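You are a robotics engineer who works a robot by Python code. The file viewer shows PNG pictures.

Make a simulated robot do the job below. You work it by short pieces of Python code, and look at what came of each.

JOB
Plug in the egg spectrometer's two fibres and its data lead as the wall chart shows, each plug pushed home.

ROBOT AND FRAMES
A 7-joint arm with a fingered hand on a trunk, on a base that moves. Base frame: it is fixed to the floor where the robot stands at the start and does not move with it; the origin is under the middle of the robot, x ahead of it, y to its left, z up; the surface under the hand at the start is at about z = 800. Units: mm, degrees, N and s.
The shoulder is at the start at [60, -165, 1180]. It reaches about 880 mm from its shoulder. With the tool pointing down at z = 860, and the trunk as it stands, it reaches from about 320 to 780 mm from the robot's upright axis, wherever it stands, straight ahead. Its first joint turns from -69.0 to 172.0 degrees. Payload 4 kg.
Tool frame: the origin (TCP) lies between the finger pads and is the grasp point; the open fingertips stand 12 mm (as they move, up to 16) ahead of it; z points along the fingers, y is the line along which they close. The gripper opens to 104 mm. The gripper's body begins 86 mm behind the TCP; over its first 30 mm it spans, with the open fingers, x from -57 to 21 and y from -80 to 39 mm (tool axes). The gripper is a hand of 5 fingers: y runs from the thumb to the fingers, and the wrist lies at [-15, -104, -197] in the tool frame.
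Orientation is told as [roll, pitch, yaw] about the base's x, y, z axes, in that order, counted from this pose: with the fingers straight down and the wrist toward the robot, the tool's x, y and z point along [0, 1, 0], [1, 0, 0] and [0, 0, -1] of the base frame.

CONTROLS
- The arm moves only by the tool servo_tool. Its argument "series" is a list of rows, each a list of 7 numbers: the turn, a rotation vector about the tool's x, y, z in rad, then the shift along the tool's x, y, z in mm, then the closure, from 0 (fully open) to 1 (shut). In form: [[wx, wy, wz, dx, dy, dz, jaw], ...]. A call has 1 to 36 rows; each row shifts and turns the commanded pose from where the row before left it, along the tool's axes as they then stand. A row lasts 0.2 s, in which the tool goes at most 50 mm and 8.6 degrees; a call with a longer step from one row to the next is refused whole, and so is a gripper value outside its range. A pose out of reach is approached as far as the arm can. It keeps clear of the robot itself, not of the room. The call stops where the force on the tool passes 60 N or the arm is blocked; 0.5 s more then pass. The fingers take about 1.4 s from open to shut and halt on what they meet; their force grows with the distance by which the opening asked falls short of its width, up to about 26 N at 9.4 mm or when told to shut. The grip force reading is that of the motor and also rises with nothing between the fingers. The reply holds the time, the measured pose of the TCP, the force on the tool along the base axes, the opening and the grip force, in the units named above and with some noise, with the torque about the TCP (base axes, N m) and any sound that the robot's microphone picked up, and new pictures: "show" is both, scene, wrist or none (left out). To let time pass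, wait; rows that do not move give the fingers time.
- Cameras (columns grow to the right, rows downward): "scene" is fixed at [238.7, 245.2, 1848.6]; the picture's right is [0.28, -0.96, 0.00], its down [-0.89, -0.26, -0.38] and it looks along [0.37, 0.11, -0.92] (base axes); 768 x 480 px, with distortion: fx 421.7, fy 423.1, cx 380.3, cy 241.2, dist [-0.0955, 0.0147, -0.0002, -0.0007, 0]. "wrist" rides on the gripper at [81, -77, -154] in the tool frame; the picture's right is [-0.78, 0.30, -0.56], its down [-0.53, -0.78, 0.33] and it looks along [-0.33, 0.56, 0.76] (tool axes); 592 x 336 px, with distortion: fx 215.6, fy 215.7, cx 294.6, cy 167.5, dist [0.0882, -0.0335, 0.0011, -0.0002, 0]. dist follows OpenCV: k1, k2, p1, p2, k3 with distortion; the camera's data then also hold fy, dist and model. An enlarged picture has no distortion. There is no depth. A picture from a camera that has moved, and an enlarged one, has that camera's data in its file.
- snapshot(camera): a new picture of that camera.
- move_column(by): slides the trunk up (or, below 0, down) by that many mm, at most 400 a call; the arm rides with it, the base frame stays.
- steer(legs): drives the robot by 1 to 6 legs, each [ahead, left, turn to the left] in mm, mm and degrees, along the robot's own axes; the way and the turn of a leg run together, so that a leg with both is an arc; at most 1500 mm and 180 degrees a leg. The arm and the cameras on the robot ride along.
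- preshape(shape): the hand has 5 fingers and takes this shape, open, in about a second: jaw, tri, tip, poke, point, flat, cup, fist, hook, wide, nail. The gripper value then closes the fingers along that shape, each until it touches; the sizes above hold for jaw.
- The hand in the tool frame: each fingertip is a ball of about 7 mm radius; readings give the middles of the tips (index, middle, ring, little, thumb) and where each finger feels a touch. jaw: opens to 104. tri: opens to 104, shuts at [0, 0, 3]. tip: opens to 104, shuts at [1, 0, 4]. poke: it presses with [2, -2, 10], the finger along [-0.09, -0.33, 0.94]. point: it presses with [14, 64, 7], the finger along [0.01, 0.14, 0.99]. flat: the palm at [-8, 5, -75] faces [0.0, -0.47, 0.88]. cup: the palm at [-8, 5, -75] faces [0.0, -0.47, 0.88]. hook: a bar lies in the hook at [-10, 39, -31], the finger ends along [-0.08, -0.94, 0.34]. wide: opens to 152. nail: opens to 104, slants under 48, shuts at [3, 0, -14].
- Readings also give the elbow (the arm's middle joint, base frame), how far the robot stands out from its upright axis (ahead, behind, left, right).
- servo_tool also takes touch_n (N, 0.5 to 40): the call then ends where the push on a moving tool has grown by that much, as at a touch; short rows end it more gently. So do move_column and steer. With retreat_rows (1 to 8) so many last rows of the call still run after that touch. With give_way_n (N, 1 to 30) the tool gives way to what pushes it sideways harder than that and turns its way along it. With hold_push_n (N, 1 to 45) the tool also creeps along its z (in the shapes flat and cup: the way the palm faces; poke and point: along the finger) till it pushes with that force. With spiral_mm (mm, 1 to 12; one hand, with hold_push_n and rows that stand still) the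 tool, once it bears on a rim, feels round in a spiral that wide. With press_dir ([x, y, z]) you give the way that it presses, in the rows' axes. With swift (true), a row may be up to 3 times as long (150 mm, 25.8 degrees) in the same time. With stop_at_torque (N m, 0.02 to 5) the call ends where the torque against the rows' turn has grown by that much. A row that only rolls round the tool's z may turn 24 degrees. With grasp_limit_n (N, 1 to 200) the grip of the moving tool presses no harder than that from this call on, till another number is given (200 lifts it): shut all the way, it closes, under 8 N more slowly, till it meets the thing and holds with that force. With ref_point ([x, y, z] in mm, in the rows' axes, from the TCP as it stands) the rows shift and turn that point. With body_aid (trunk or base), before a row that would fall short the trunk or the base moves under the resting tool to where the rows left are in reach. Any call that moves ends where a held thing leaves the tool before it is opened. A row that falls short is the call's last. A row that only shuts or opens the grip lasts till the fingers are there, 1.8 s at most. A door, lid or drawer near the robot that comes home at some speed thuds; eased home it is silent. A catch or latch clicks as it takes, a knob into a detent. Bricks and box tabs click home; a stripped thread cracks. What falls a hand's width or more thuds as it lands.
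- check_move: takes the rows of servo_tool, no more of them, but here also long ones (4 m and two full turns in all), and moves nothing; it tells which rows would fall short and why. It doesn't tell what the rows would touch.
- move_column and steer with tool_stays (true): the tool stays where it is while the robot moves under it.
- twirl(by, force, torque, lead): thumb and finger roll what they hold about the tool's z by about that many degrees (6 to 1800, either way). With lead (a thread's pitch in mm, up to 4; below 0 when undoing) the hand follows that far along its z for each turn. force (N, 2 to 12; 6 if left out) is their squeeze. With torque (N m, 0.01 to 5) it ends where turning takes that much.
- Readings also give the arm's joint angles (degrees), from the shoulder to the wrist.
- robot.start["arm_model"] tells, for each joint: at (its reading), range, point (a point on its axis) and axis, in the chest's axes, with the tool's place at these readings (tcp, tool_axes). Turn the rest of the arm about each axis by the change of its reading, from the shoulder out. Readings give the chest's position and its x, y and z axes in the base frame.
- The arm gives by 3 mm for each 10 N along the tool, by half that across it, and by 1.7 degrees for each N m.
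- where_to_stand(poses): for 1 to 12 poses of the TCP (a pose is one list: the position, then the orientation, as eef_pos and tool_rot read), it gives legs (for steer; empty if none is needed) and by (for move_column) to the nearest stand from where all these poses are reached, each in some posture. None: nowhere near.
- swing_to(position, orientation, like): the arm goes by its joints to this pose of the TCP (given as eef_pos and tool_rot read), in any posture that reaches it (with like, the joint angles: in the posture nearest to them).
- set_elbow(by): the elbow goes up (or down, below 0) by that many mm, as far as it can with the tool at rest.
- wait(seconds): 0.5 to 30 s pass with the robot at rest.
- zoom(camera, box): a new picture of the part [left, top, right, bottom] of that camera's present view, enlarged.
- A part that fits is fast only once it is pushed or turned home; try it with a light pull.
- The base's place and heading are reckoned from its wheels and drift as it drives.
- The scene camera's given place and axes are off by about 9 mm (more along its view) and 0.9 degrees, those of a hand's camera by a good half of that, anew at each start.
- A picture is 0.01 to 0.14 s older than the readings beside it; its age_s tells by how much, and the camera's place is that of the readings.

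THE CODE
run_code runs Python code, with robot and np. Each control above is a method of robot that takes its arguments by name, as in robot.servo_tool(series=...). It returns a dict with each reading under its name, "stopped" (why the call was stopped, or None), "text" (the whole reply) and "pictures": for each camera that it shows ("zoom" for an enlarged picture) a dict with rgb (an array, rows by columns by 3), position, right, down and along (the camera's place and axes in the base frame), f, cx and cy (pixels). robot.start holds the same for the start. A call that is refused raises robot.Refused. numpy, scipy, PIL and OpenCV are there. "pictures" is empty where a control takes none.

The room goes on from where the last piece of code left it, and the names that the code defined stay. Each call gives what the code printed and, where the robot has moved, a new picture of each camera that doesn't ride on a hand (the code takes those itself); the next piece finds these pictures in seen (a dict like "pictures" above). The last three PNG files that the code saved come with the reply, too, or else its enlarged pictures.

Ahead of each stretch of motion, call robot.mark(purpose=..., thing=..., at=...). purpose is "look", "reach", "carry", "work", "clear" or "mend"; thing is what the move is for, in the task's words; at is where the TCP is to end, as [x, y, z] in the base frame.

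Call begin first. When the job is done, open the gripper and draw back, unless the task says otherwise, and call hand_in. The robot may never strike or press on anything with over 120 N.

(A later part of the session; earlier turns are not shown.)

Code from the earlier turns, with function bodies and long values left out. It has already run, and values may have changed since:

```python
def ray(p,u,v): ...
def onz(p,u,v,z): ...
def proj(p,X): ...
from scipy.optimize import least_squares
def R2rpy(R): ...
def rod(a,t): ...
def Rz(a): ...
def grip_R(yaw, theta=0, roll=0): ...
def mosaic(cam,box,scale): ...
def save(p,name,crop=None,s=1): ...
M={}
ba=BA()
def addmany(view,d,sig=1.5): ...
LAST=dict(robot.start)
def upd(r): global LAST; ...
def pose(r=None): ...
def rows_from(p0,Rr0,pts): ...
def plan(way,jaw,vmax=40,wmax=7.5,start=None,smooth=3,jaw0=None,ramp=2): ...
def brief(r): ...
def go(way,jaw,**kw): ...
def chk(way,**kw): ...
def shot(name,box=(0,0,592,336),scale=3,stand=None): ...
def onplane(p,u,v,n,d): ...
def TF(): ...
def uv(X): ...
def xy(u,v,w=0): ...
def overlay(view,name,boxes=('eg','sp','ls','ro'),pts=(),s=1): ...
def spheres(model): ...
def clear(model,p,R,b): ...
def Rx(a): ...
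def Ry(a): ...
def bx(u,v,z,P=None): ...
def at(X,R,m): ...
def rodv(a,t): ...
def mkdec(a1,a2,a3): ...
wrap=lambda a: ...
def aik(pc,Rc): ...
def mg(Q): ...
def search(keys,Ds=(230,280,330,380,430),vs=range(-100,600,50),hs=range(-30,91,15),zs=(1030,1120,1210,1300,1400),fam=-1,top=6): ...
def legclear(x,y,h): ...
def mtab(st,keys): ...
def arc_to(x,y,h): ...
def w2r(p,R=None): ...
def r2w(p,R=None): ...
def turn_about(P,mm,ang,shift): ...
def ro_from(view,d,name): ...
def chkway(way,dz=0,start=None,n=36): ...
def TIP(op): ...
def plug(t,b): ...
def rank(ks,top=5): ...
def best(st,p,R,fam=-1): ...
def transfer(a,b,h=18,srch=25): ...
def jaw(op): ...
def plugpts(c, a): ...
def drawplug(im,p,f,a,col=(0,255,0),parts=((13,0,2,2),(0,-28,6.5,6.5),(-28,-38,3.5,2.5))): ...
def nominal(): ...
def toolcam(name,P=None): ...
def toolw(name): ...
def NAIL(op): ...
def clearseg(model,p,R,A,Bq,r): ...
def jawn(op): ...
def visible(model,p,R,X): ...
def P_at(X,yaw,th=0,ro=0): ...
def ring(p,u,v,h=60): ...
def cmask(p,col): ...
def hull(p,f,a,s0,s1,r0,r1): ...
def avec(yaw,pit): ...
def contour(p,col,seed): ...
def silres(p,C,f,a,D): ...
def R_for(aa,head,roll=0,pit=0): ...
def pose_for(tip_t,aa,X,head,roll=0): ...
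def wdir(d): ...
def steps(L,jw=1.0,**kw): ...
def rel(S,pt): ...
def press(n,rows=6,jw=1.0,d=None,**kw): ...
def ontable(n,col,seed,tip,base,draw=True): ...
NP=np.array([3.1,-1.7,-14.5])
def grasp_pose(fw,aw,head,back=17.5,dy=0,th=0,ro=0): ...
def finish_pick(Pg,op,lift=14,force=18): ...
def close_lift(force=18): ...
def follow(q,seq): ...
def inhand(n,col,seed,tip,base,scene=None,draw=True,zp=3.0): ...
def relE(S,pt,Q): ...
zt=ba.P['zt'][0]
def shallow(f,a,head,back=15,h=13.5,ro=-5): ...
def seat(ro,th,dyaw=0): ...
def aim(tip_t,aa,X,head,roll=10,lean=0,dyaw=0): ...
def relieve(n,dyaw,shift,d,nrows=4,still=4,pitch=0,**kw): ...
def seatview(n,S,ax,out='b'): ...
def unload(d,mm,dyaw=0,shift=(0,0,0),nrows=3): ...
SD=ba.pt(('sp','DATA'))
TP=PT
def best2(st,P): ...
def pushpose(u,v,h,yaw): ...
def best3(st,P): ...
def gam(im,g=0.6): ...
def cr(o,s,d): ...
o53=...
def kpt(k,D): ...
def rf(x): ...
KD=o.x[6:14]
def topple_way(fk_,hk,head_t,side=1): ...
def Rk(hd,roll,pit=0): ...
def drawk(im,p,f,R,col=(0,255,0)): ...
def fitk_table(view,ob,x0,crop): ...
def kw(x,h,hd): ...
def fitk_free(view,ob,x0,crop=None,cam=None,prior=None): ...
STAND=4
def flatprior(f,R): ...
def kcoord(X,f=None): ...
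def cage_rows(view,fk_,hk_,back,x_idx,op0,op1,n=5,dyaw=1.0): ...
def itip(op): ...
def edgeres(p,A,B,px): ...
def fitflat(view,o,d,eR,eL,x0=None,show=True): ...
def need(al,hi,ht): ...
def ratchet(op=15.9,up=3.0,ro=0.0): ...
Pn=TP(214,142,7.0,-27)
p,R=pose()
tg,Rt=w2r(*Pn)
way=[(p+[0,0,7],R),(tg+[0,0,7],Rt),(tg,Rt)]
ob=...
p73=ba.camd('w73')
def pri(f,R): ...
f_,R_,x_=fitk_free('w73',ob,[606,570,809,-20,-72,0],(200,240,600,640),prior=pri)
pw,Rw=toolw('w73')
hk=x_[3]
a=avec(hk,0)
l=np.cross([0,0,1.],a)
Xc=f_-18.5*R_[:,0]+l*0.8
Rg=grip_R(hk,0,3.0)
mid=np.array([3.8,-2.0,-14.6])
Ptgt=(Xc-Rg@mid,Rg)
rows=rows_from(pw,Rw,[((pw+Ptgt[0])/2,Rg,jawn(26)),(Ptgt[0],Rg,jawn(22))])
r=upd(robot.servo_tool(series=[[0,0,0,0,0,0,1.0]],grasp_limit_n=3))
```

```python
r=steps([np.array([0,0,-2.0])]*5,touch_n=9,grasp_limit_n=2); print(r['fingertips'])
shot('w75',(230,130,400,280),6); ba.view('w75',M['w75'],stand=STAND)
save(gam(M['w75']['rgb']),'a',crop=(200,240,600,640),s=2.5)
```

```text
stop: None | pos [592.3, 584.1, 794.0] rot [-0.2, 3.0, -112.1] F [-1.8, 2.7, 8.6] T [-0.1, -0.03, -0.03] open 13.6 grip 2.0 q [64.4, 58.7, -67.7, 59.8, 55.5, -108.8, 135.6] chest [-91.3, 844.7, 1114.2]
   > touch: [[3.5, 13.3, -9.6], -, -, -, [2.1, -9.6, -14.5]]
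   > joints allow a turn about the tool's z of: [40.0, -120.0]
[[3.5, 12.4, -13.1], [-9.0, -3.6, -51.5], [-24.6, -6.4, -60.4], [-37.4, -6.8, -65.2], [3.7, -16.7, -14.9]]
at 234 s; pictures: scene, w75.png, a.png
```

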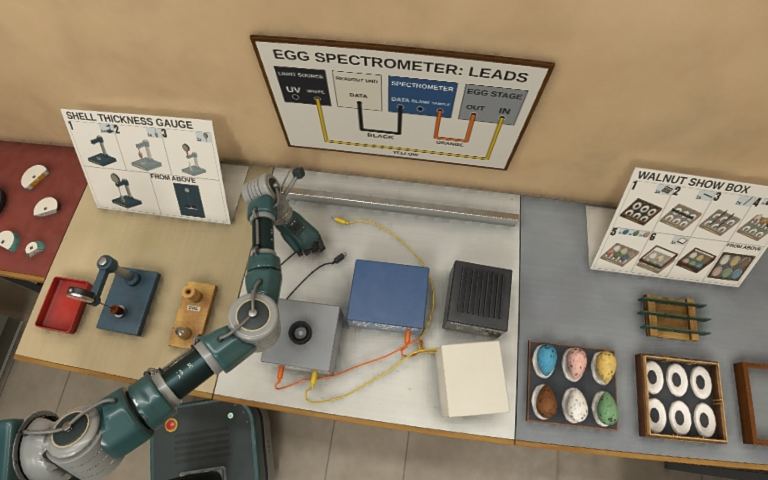

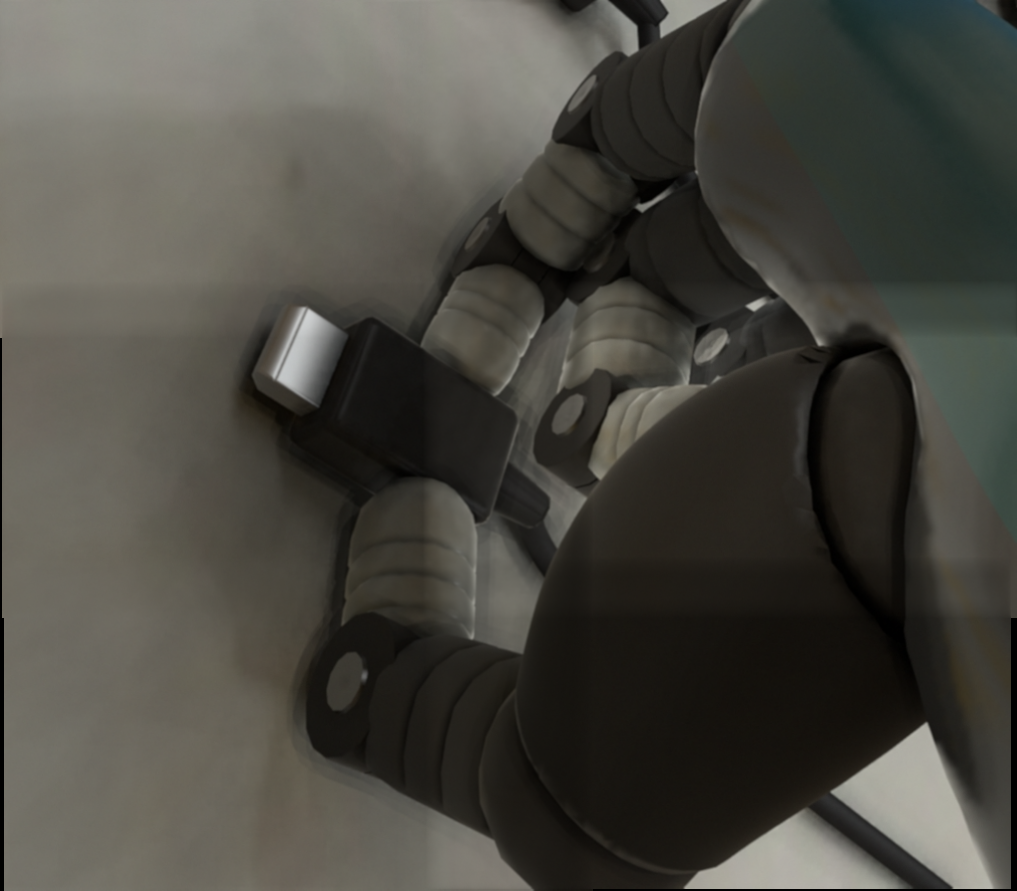

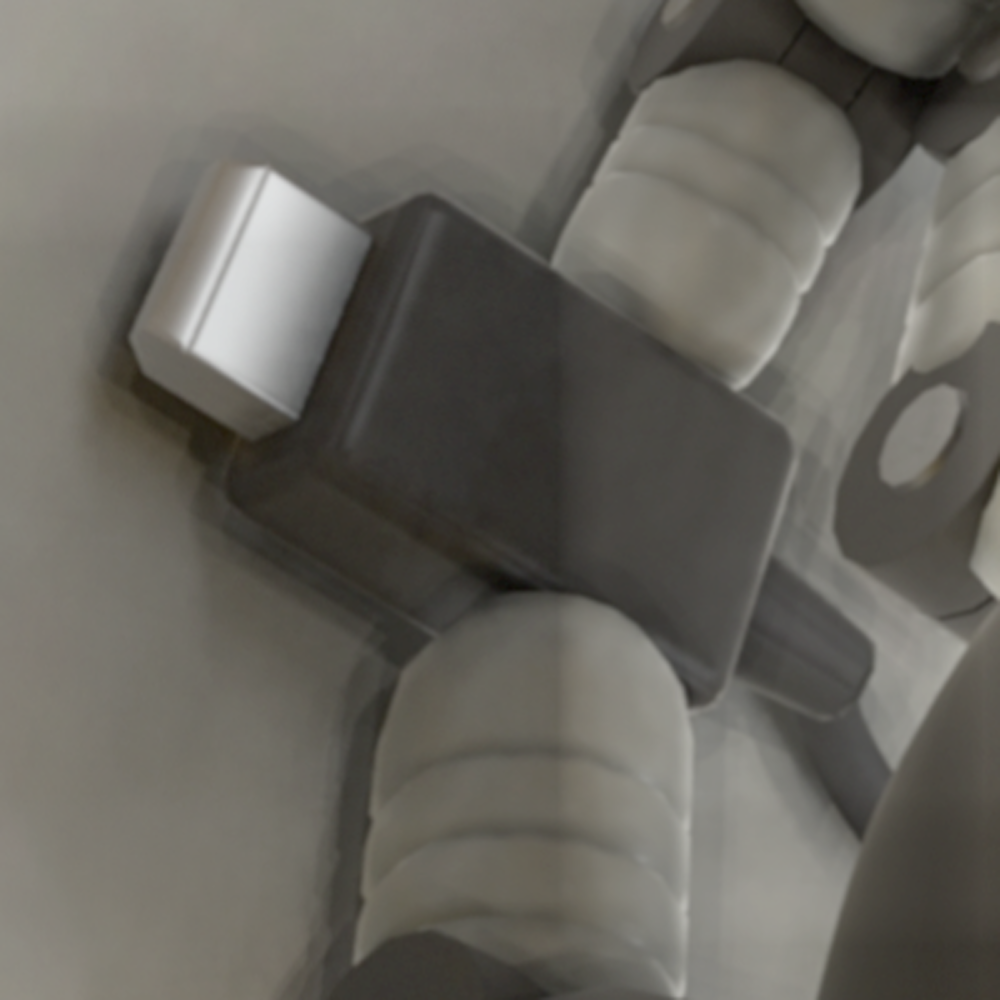

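```python
r=upd(robot.servo_tool(series=[[0,0,0,0,0,-1.5,1.0],[0,0,0,0,0,0,1.0]],grasp_limit_n=7)); brief(r)
r=upd(robot.servo_tool(series=[[0,0,0,0,0,-5,1.0],[0,0,0,0,0,-7,1.0],[0,0,0,0,0,-8,1.0]],grasp_limit_n=12)); brief(r); print(r['fingertips'])
shot('w76',(230,130,400,280),6); ba.view('w76',M['w76'],stand=STAND)
save(gam(M['w76']['rgb']),'a',crop=(200,240,600,640),s=2.5)
```

```text
stop: None | pos [592.3, 584.0, 793.8] rot [-0.1, 3.0, -112.1] F [-1.4, 1.7, 7.9] T [-0.11, -0.01, 0.02] open 13.8 grip 7.1 q [64.4, 58.6, -67.7, 59.7, 55.4, -108.8, 135.6] chest [-91.3, 844.7, 1114.0]
   > touch: [[3.2, 12.5, -8.9], -, -, -, [1.7, -10.1, -12.7]]
   > joints allow a turn about the tool's z of: [40.0, -120.0]
stop: None | pos [592.0, 582.8, 811.6] rot [-0.2, 3.1, -112.1] F [-0.3, 0.8, 0.1] T [-0.01, 0.0, 0.02] open 11.9 grip 11.9 q [65.7, 59.7, -66.9, 61.5, 55.4, -110.9, 135.1] chest [-90.4, 843.5, 1114.1]
   > touch: [[1.2, 7.8, -10.9], -, -, -, [1.2, -9.9, -10.9]]
   > joints allow a turn about the tool's z of: [40.0, -130.0]
[[2.9, 13.2, -13.2], [-9.1, -3.3, -58.2], [-25.1, -5.2, -65.9], [-37.5, -5.9, -69.8], [2.8, -14.5, -14.4]]
at 236 s; pictures: scene, w76.png, a.png
```

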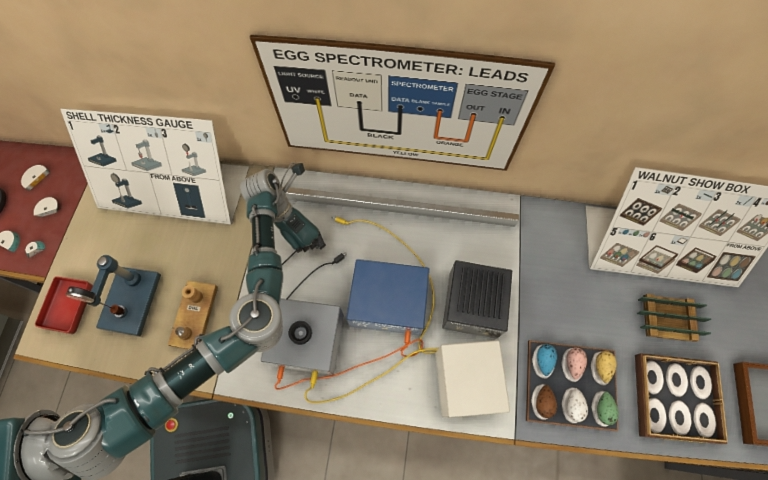

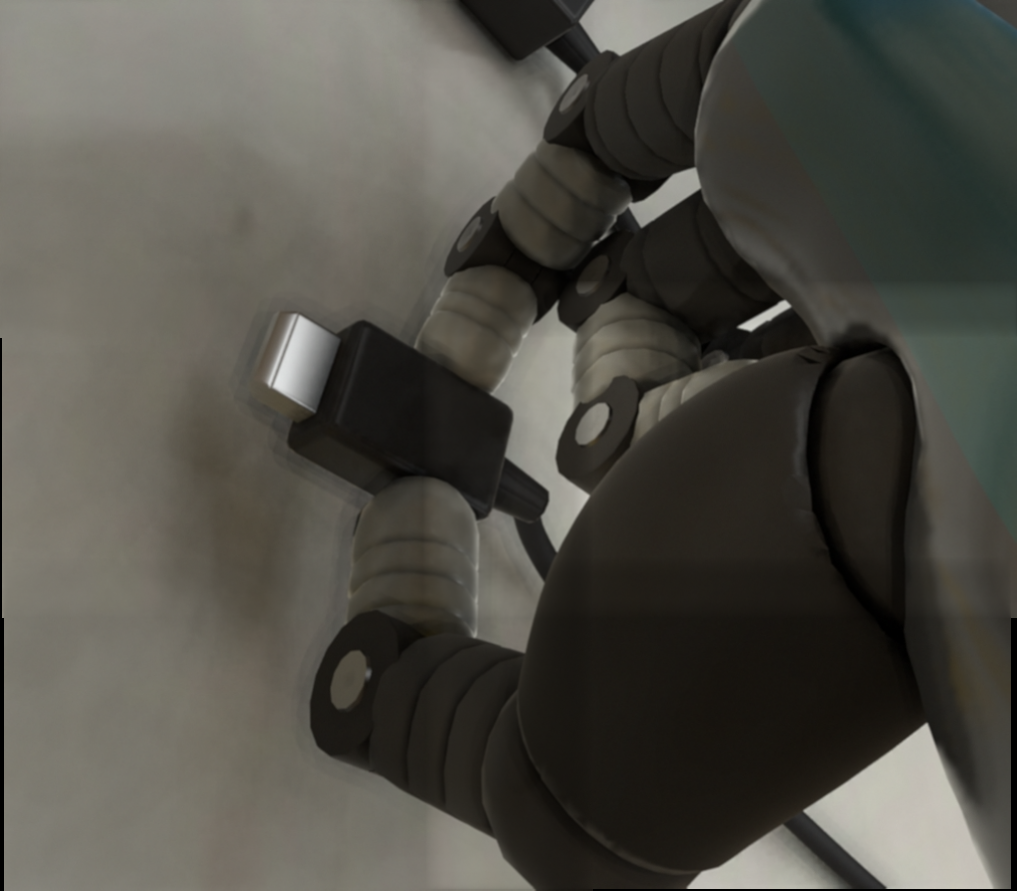

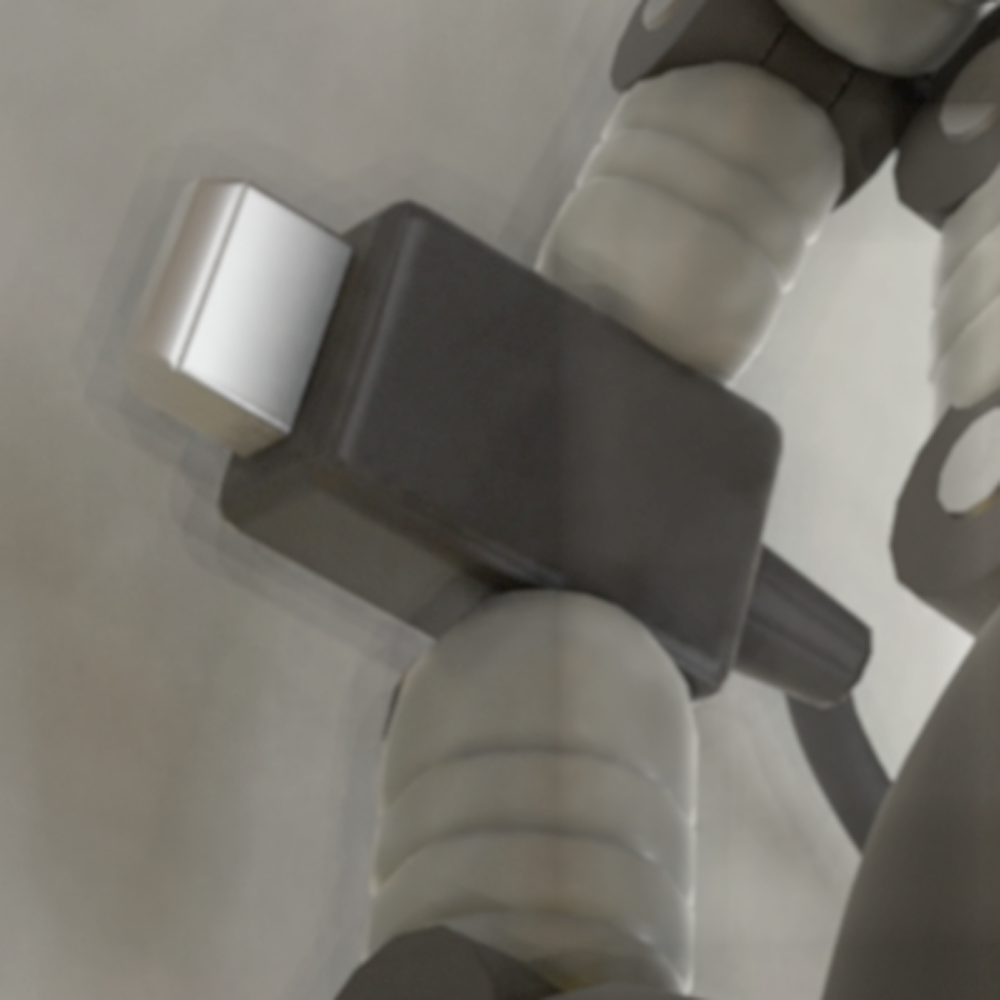

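```python
_kpt=kpt
def kpt(k,D):
    if k[0]=='r': return np.array([0,D[4]/2*(1 if k[2]=='L' else -1),D[5]/2*(1 if k[1]=='t' else -1)])
    return _kpt(k,D)
F75=cr((200,240),2.5,{'tFL':(222,497),'tFR':(335,455),'bFR':(430,187),'bBR':(800,432),'tBR':(716,712),'stR':(190,348),'stL':(141,372),'sbR':(268,167),'rtR':(298,417),'rbR':(371,237),'rtL':(252,440)})
F76=cr((200,240),2.5,{'tFL':(215,510),'tFR':(330,463),'bFR':(410,195),'bBR':(786,425),'tBR':(716,702),'stR':(178,367),'stL':(133,388),'sbR':(245,183),'rtR':(288,431),'rbR':(350,247),'rtL':(243,456)})
F69=cr((200,240),2.5,{'tFL':(286,565),'tFR':(415,470),'bFR':(410,195),'bBR':(792,342),'tBR':(820,612),'stR':(239,413),'stL':(192,458),'sbR':(247,219),'rtR':(358,456),'rbR':(360,256),'rtL':(306,493)})
F72=cr((200,240),2.5,{'tFL':(274,533),'tFR':(400,442),'bFR':(415,182),'bBR':(806,368),'tBR':(806,628),'stR':(226,372),'stL':(180,416),'sbR':(254,191),'rtR':(346,427),'rbR':(367,238),'rtL':(296,464)})
F65=cr((200,240),2.5,{'tFL':(126,545),'tFR':(226,495),'bFR':(325,246),'bBR':(690,482),'stR':(92,401),'stL':(50,425),'sbR':(166,230),'rtR':(195,467),'rbR':(269,296),'rtL':(153,490)})
F66=cr((200,240),2.5,{'tFL':(160,525),'tFR':(266,472),'bFR':(360,222),'bBR':(722,462),'stR':(129,379),'stL':(86,402),'sbR':(203,206),'rtR':(235,445),'rbR':(306,272),'rtL':(191,467)})
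F60=cr((230,160),2.5,{'tFL':(245,338),'tFR':(340,280),'bFR':(495,150),'bBR':(753,503),'tBL':(510,698),'tBR':(603,655),'stR':(250,178),'stL':(214,210),'sbR':(373,92),'rtR':(320,274),'rbR':(439,180)})
F53=dict(o53); F53.update(cr((320,540),4,{'rtL':(342,278),'rbL':(200,345)}))
sets=[('w75',F75,[610,571,807,-22,-90,0],1),('w65',F65,[618,530,807,-34,-90,0],1),('w66',F66,[618,530,807,-34,-90,0],1),('w60',F60,[624,537,807,-34,-90,0],1),('w69',F69,[620,532,810,-20,-76,0],0),('w72',F72,[620,532,810,-25,-76,0],0),('w76',F76,[610,571,826,-22,-90,0],0),('w53',F53,[604,513,809.8,-34.5,0,0],2)]
def rf(x):
    D=x[:8]; r=[]
    for i,(v_,ob_,_,kind) in enumerate(sets):
        xx=x[8+6*i:14+6*i]; p=ba.camd(v_); R=Rk(*xx[3:]); r+=[proj(p,xx[:3]+R@kpt(k,D))-px for k,px in ob_.items()]
        if kind==1: r.append(np.array([(xx[2]-zt-D[1]/2)/0.8,(xx[4]+90)/0.4,xx[5]/0.4]))
        if kind==2: r.append(np.array([(xx[2]-zt-D[2]/2)/0.8,xx[4]/0.4,xx[5]/0.4]))
    return np.concatenate(r)
o=least_squares(rf,np.r_[KD,np.concatenate([s_[2] for s_ in sets])],loss='soft_l1'); print(o.x[:8],KD,np.sqrt(np.mean(o.fun**2)))
for i,s_ in enumerate(sets): print(s_[0],o.x[8+6*i:14+6*i])
KD=o.x[:8]
def inhandk(view,ob,extra=None,draw=True,ymid=-2.0):
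    tc=toolcam(view); B=np.diag([1.,-1,-1])
    def mk(x): return x[:3],B@Rk(x[3],x[4]-90,x[5])
    def rf(x):
        f,R=mk(x); r=[proj(tc,f+R@kpt(k,KD))-px for k,px in ob.items()]
        t=(3.6-f[0])/R[0,0]; r.append([((f+t*R[:,0])[1]-ymid)/0.8])
        if extra: r.append(extra(f,R))
        return np.concatenate(r)
    o=least_squares(rf,[22,-2,-12,0,0,0.],loss='soft_l1'); f,R=mk(o.x)
    print('front',f,'yaw left, roll (+ = left side up), pitch (+ nose down)',o.x[3:],'tip',f+R[:,0]*KD[3],'rms',np.sqrt(np.mean(o.fun**2)).round(2))
    if draw: im=gam(tc['rgb']); drawk(im,tc,f,R); save(im,'fk',crop=(200,240,600,640),s=2.5)
    return f,R
inhandk('w75',F75); fh,Rh=inhandk('w76',F76)
```

```text
[26.85 11.03 16.21  8.93  4.56 11.35  7.23  2.08] [26.69 10.65 16.35  9.16  3.96 12.4   7.32  1.76] 1.9774137944410504
w75 [612.41 571.05 806.8  -22.61 -89.77  -0.91]
w65 [619.02 529.93 807.32 -33.7  -89.74   0.17]
w66 [619.57 529.4  807.21 -33.72 -89.75  -0.04]
w60 [624.99 537.62 807.32 -33.73 -89.93   0.61]
w69 [621.32 532.49 811.45 -18.79 -77.72  -3.2 ]
w72 [620.83 532.94 808.52 -24.8  -76.84  -0.3 ]
w76 [613.61 571.07 824.92 -20.68 -86.08  -1.46]
w53 [603.62 513.16 809.43 -34.91   0.3   -0.29]
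front [ 23.54  -2.85 -13.82] yaw left, roll (+ = left side up), pitch (+ nose down) [-0.01 -0.95 -2.76] tip [ 32.46  -2.85 -14.25] rms 2.28
front [ 23.25  -2.87 -11.96] yaw left, roll (+ = left side up), pitch (+ nose down) [ 1.73  0.91 -1.5 ] tip [ 32.17  -3.14 -12.2 ] rms 2.28
at 236 s; pictures: fk.png
```

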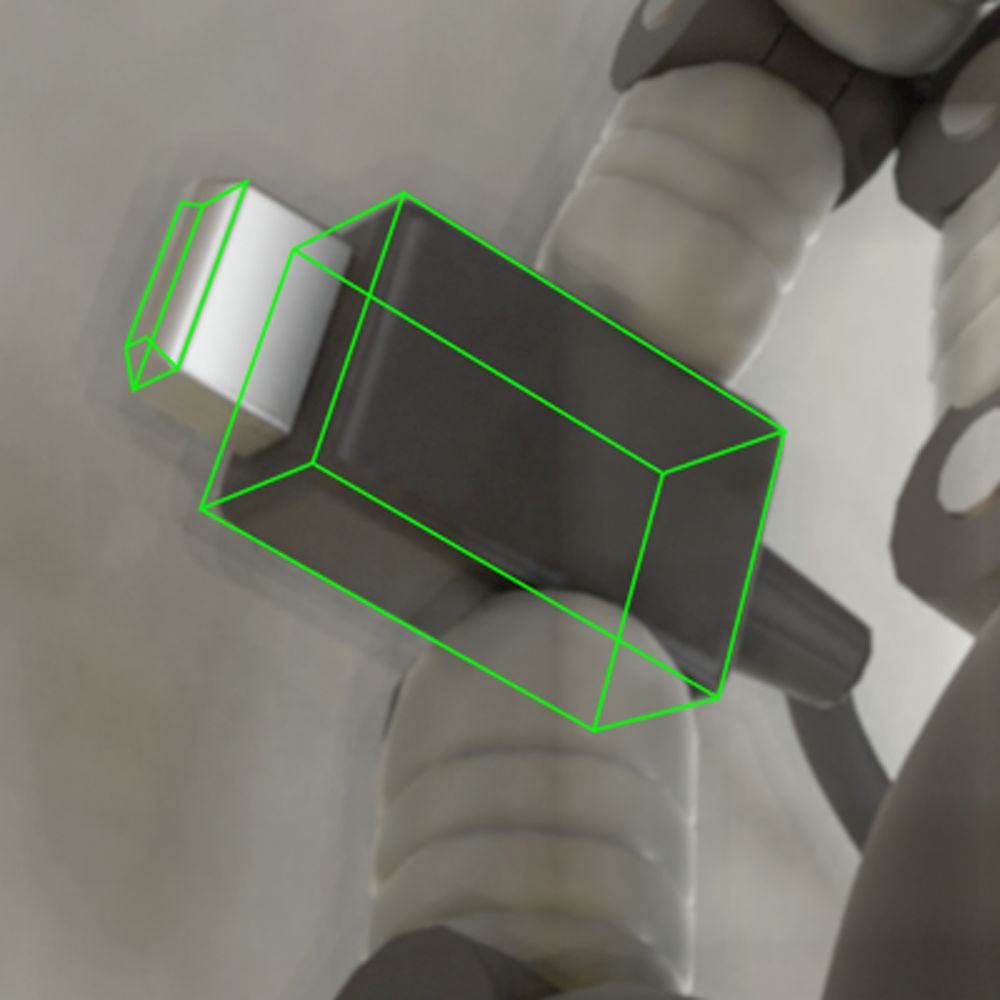

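```python
B=np.diag([1.,-1,-1])
def kfix(fh,Rh,droll=-2.05,dpit=2.6,pivot=7.2):
    # take out the fit's bias, about the middle of the metal tip's shoulder
    c=fh+Rh[:,0]*pivot; Rm=B@Rh; yaw=np.degrees(np.arctan2(Rm[1,0],Rm[0,0])); pit=-np.degrees(np.arcsin(Rm[2,0])); M_=(Rz(yaw)@rod([0,1,0],np.radians(pit))).T@Rm; roll=np.degrees(np.arctan2(M_[2,1],M_[1,1]))
    R=B@Rk(yaw,roll+droll,pit+dpit); return c-R[:,0]*pivot,R
fh2,Rh2=kfix(fh,Rh); tipk=fh2+Rh2[:,0]*KD[3]; print(fh2,tipk)
def aimk(X,head,extra_roll=0,lean=0,dyaw=0):
    Rp=Rk(head+dyaw,-90+extra_roll,-lean); R=Rp@Rh2.T; return (np.array(X,float)-R@tipk,R)
HS=ba.P['pose_sp'][2]; US=avec(HS,0); QS=Rz(HS); VS=QS[:,1]
for er in(0,3,5,8):
    P=aimk(SD+US*8.3,HS,er); print(er,R2rpy(P[1]),'eg',clear(NAIL(12),*P,'eg'),'sp',clear(NAIL(12),*P,'sp'))
# the thumb's outline in the wrist picture, in the plane x=3 of the tool
tc=toolcam('w76')
for nm,px in[('hub pin',(350,680)),('hub',(375,690))]: print(nm,onplane(tc,*px,np.array([1.,0,0]),11 if nm=='hub pin' else 3))
```

```text
[ 23.25  -2.87 -12.29] [ 32.17  -3.14 -12.12]
0 [  1.06   1.17 -82.51] eg (-5.1, 4) sp (6.8, 4)
3 [  0.97   4.17 -82.52] eg (-2.5, 4) sp (6.3, 0)
5 [  0.91   6.17 -82.52] eg (-0.5, 4) sp (6.1, 0)
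8 [  0.82   9.17 -82.53] eg (2.6, 4) sp (6.0, 0)
hub pin [ 11.   -38.76 -22.61]
hub [  3.   -36.01 -14.5 ]
at 236 s; pictures: none, as the robot has not moved
```

```python
shot('w77',(230,170,430,336),5); ba.view('w77',M['w77'],stand=STAND); save(gam(M['w77']['rgb'],0.5),'a')
```

```text
at 236 s; pictures: w77.png, a.png
```

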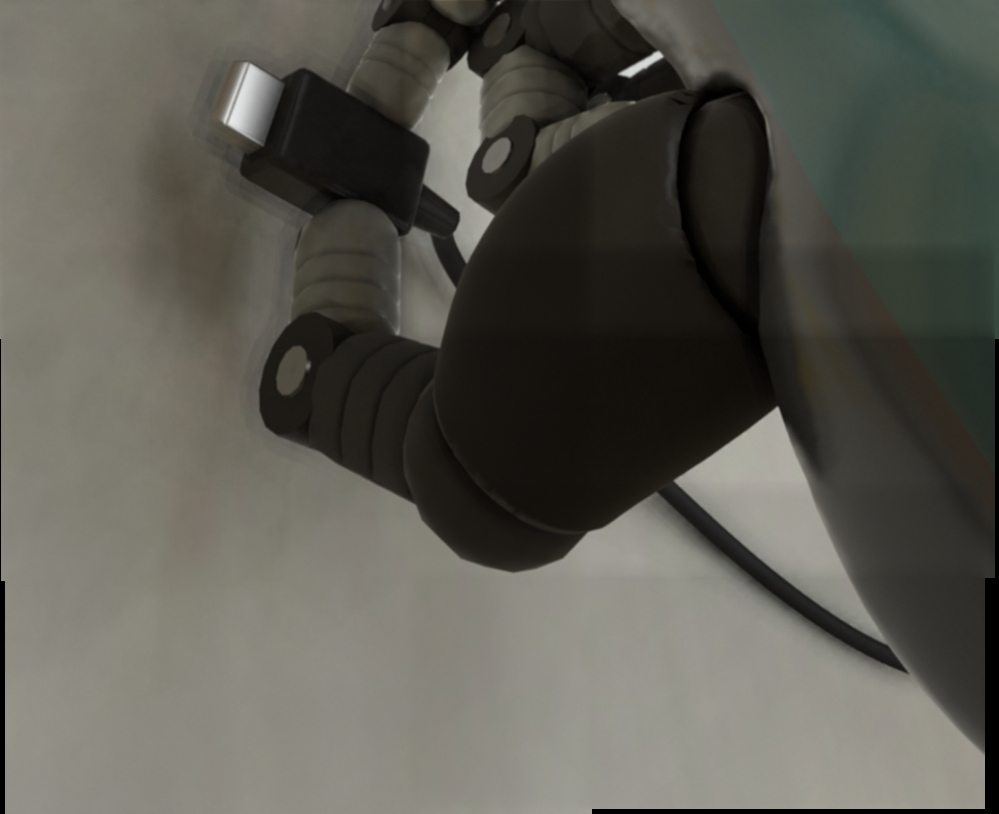

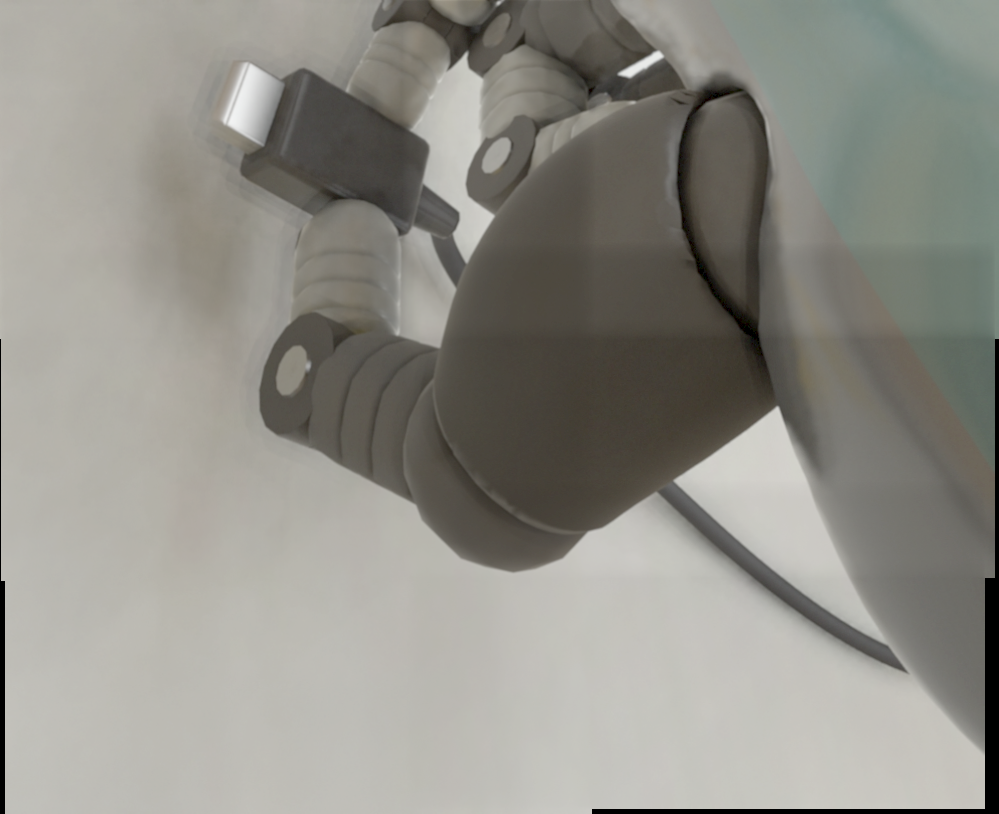

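```python
tc=toolcam('w77'); O=np.array([ray(tc,*px)[1]/np.linalg.norm(ray(tc,*px)[1]) for px in[(404,460),(413,498),(430,527),(462,557),(512,571),(563,557),(585,535),(420,402),(407,432)]])
n=np.linalg.lstsq(O,np.ones(len(O)),rcond=None)[0]; ang=np.arccos(1/np.linalg.norm(n)); n/=np.linalg.norm(n); o0=ray(tc,500,400)[0]
for xx in(-1,0.5,2,3.5):
    t=(xx-o0[0])/n[0]; print(xx,o0+t*n,'r',(t*np.sin(ang)).round(1))
for xx in(11,12.5,14): print('hub face',onplane(tc,292,370,np.array([1.,0,0]),xx))
print(uv(ba.pt(('eg','bFR'))),uv(ba.pt(('eg','bBR'))),uv(SD))
```

```text
-1 [ -1.   -45.81 -54.06] r 11.1
0.5 [  0.5  -46.4  -55.89] r 10.9
2 [  2.   -46.98 -57.71] r 10.7
3.5 [  3.5  -47.56 -59.53] r 10.5
hub face [ 11.   -38.66 -22.38]
hub face [ 12.5  -39.49 -25.18]
hub face [ 14.   -40.33 -27.99]
[-120.37   20.65    0.  ] [27.54 20.1   0.  ] [ -0.07 -32.46  38.82]
at 236 s; pictures: none, as the robot has not moved
```

```python
_NAIL=NAIL
def NAIL(op):
    m=_NAIL(op); k=op/2-12; m[4]=[m[4][0],((3,-44.3-k*0.8,-26),9.5),((1.5,-49.8-k*0.5,-57),11),((0,-33-k*0.2,-74),18),((0,-29,-92),20)]; return m
Ppre=aimk(SD-16*US-2.5*VS+[0,0,0.5],HS,4.3)
print(R2rpy(Ppre[1]),clear(NAIL(12),*aimk(SD+US*8.3,HS,4.3),'eg'))
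wayw=[TP(120,40,128,-18,4),TP(0,-40,130,-2,6),TP(-58,-42,105,-1,7),(Ppre[0]+[0,0,22]-6*US-2*VS,Ppre[1]),Ppre]
way=[w2r(*P) for P in wayw]
p,R=pose(); st0=(p+[0,0,95],R)
rows,pts=plan(way,1,vmax=34,start=st0)
for b in('eg','sp'): print(b,[clear(NAIL(12),*r2w(q[0],q[1]),b)[0] for q in pts])
print([uv(r2w(q[0]+q[1]@tipk)).round().tolist() for q in pts])
r=robot.check_move(series=rows); print(r['text'][:300])
```

```text
[  0.93   5.47 -82.52] (1.6, 4)
eg [134.3, 121.4, 103.4, 87.0, 73.1, 63.8, 53.3, 42.4, 45.8, 45.5, 32.7, 13.3, 7.1, 4.2]
sp [110.6, 93.9, 70.9, 52.2, 39.9, 33.8, 32.7, 32.7, 30.7, 30.3, 43.9, 42.4, 34.8, 30.4]
[[233.0, 119.0, 118.0], [218.0, 104.0, 119.0], [196.0, 81.0, 121.0], [173.0, 59.0, 123.0], [149.0, 38.0, 125.0], [124.0, 19.0, 126.0], [97.0, 1.0, 127.0], [69.0, -15.0, 127.0], [40.0, -29.0, 125.0], [9.0, -39.0, 119.0], [-19.0, -40.0, 103.0], [-24.0, -38.0, 72.0], [-19.0, -36.0, 50.0], [-16.0, -35.0, 39.0]]
every row is in reach
fingertips at the last pose, as now bent (base frame): [[371.0, 351.0, 745.0], [357.0, 361.0, 791.0], [341.0, 360.0, 798.0], [329.0, 359.0, 803.0], [367.0, 378.0, 750.0]]
at 236 s; pictures: scene
```

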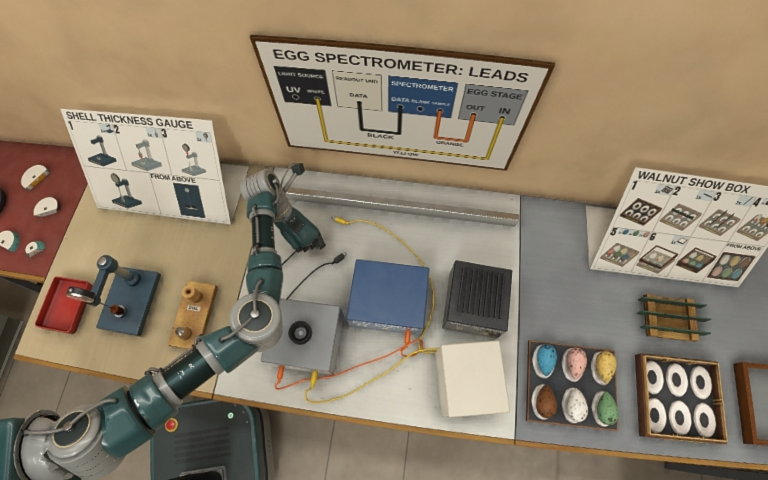

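```python
robot.mark(purpose='carry',thing='black data lead',at=[float(v) for v in way[-1][0]])
r=upd(robot.move_column(by=95)); brief(r)
if not r['stopped']:
    r=go(way[:2]+[w2r(*TP(-56,-41,96,-1,7))],1.0,vmax=34)
shot('w78',(100,40,440,336),3); ba.view('w78',M['w78'],stand=STAND); overlay('w78','b',boxes=('eg','sp'),pts=[SD])
M['s78']=mosaic('scene',[240,180,520,430],4); save(M['s78'],'s78'); ba.view('s78',M['s78'])
```

```text
stop: None | pos [593.5, 582.3, 907.0] rot [-0.3, 3.1, -112.1] F [0.6, 1.0, -0.3] T [0.01, 0.0, -0.02] open 11.9 grip 11.4 q [66.7, 60.0, -69.0, 61.5, 56.6, -110.3, 135.7] chest [-90.3, 844.5, 1209.7]
   > touch: [[1.3, 8.4, -9.6], -, -, -, [0.7, -10.5, -11.1]]
stop: None | pos [354.4, 357.8, 881.9] rot [0.0, 7.0, -81.5] F [-0.7, -0.1, 0.2] T [0.0, 0.0, -0.01] open 12.2 grip 11.7 q [51.0, 117.1, -91.3, 106.6, 62.3, -58.8, 116.0] chest [-92.7, 841.3, 1209.6]
   > touch: [[0.9, 7.8, -10.7], -, -, -, [0.9, -9.8, -11.6]]
   > joints allow a turn about the tool's z of: [100.0, -360.0]
   rows 13 err [-0.94 -0.71 -0.97] [0.   0.   0.06]
at 242 s; pictures: scene, w78.png, b.png, s78.png
```

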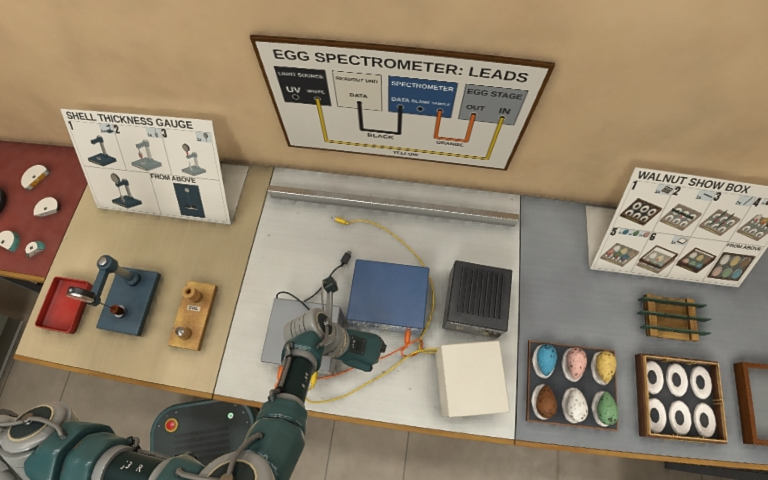

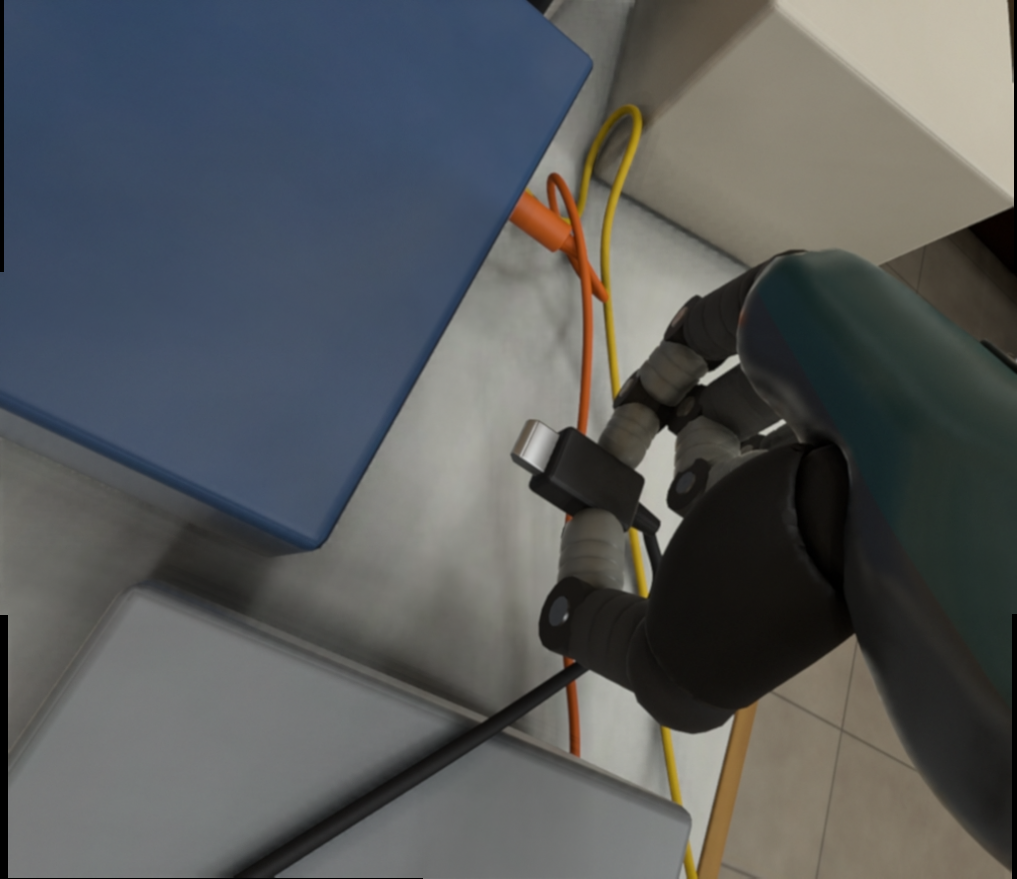

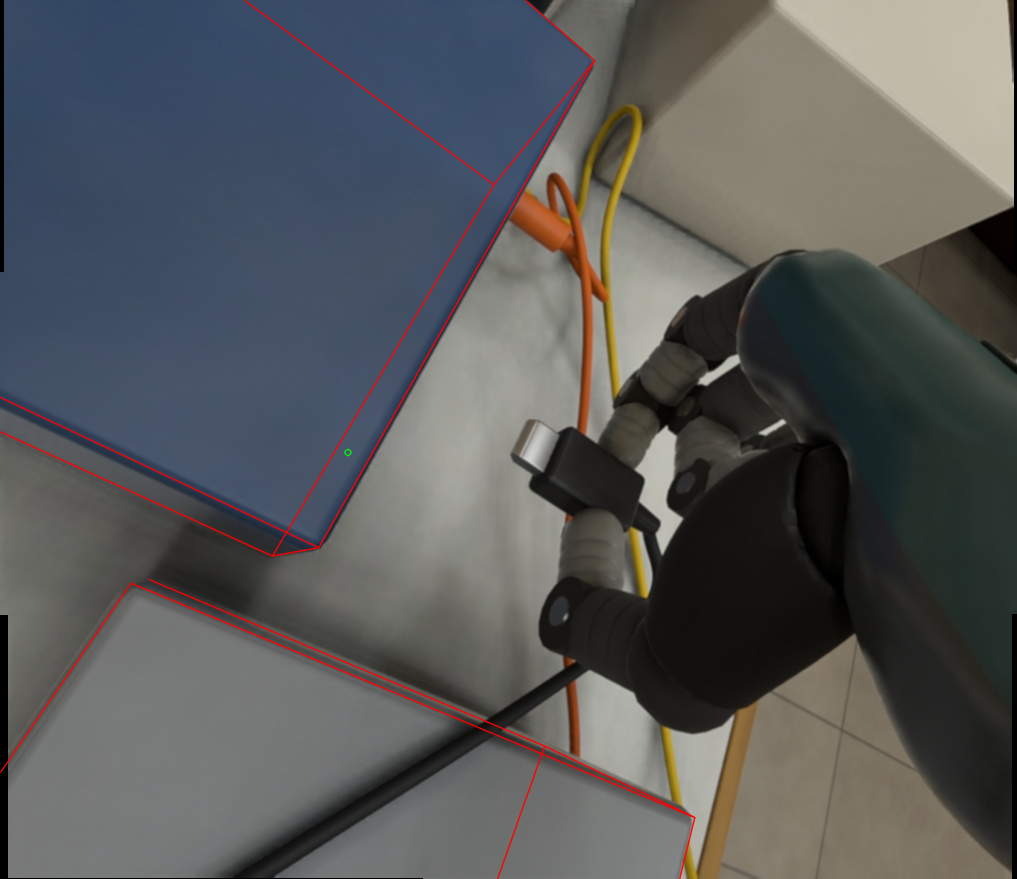

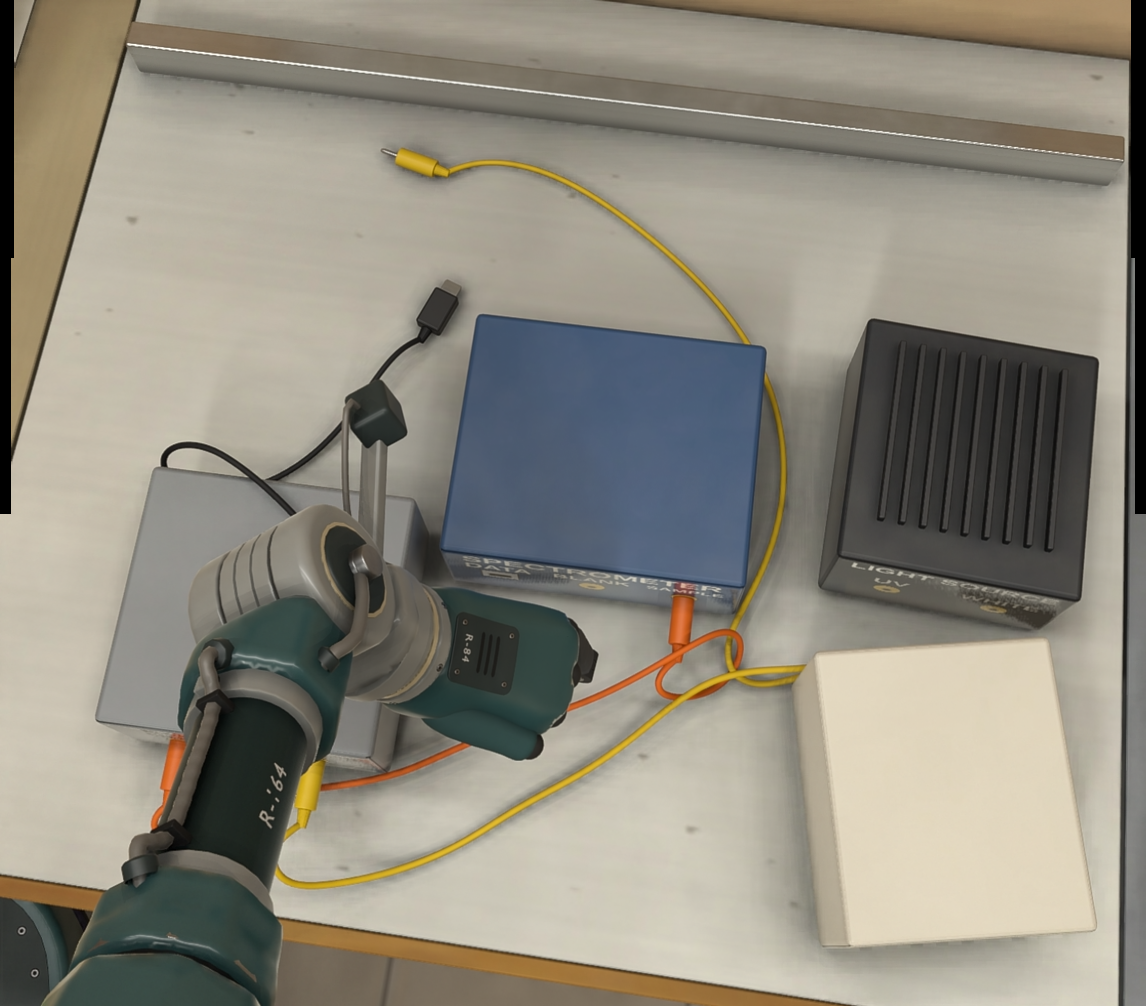

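```python
addmany('w78',{'sp tFL':(319,549),'sp tFR':(595,62),'eg tBR':(132,585),'eg tFR':(693,816),'sp bFL':(274,556)},sig=2); ba.solve(); print(ba.P['st4'])
SD=ba.pt(('sp','DATA'))
P1=aimk(SD-15*US-20*VS+[0,0,25],HS,4.3); P2=aimk(SD-13*US-16*VS+[0,0,0.5],HS,4.3)
r=go([w2r(*P1),w2r(*P2)],1.0,vmax=16)
shot('w79',(150,100,420,336),4); ba.view('w79',M['w79'],stand=STAND)
M['s79']=mosaic('scene',[300,300,428,380],6); save(M['s79'],'s79'); ba.view('s79',M['s79'])
```

```text
rms 0.75 n 252
  res ('w0', ('ro', 'bFR')) [-9.32 -0.8 ]
[-1.07 -3.63 -0.25]
stop: None | pos [371.8, 353.1, 828.5] rot [1.0, 5.4, -82.3] F [-0.5, -0.7, 0.5] T [0.03, 0.0, -0.01] open 12.2 grip 11.7 q [49.8, 108.9, -96.5, 100.3, 56.8, -54.8, 124.1] chest [-92.4, 841.3, 1209.6]
   > touch: [[1.2, 8.5, -9.6], -, -, -, [1.4, -10.0, -10.2]]
   > joints allow a turn about the tool's z of: [110.0, -360.0]
   rows 6 err [1.57 0.45 0.68] [-0.06 -0.07 -0.04]
at 243 s; pictures: scene, w79.png, s79.png
```

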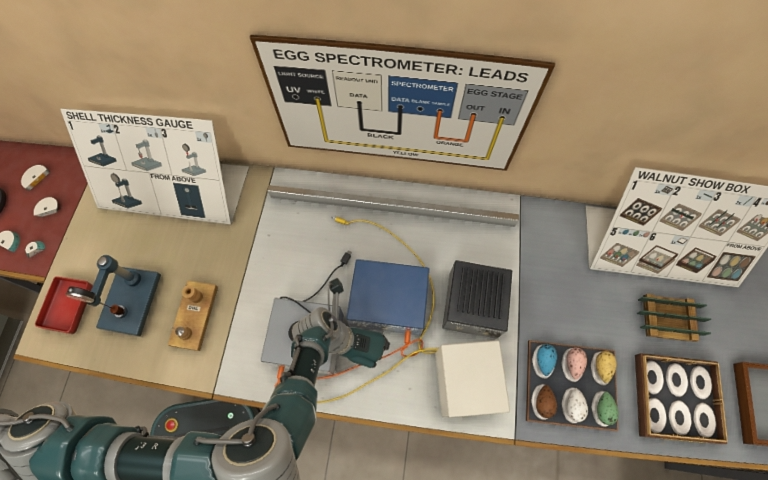

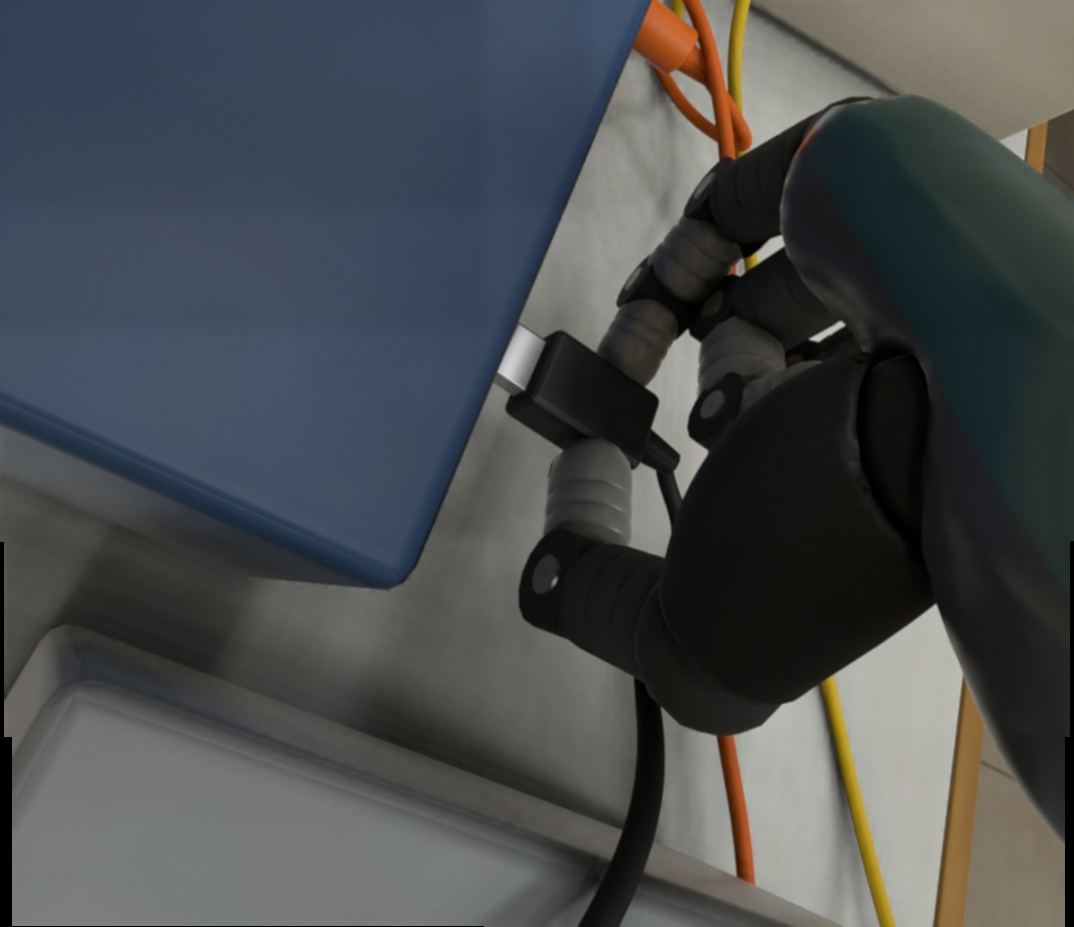

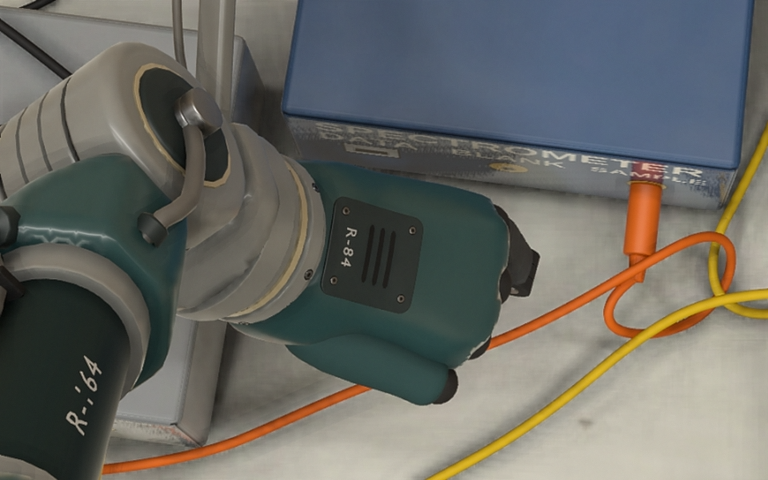

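```python
overlay('w79','b',boxes=('eg','sp'),pts=[SD]); p=ba.camd('w79')
print('cord on edge',uv(onz(p,606,895,zt+89.5)))
for h in(50,60,70): print(h,uv(onz(p,648,700,zt+h)))
pw,Rw=toolw('w79'); print('knuckle',uv(pw+Rw@np.array([1.5,-46.8,-57])),'hub',uv(pw+Rw@np.array([3,-39.5,-26])))
shot('w80',(230,130,400,280),6); ba.view('w80',M['w80'],stand=STAND)
save(gam(M['w80']['rgb']),'a',crop=(200,240,600,640),s=2.5)
```

```text
cord on edge [-36.27  22.77  89.61]
50 [-62.56  -2.35  50.11]
60 [-55.54  -1.37  60.11]
70 [-48.52  -0.39  70.11]
knuckle [-43.03  -8.08  90.25] hub [-41.25 -12.61  58.74]
at 243 s; pictures: b.png, w80.png, a.png
```

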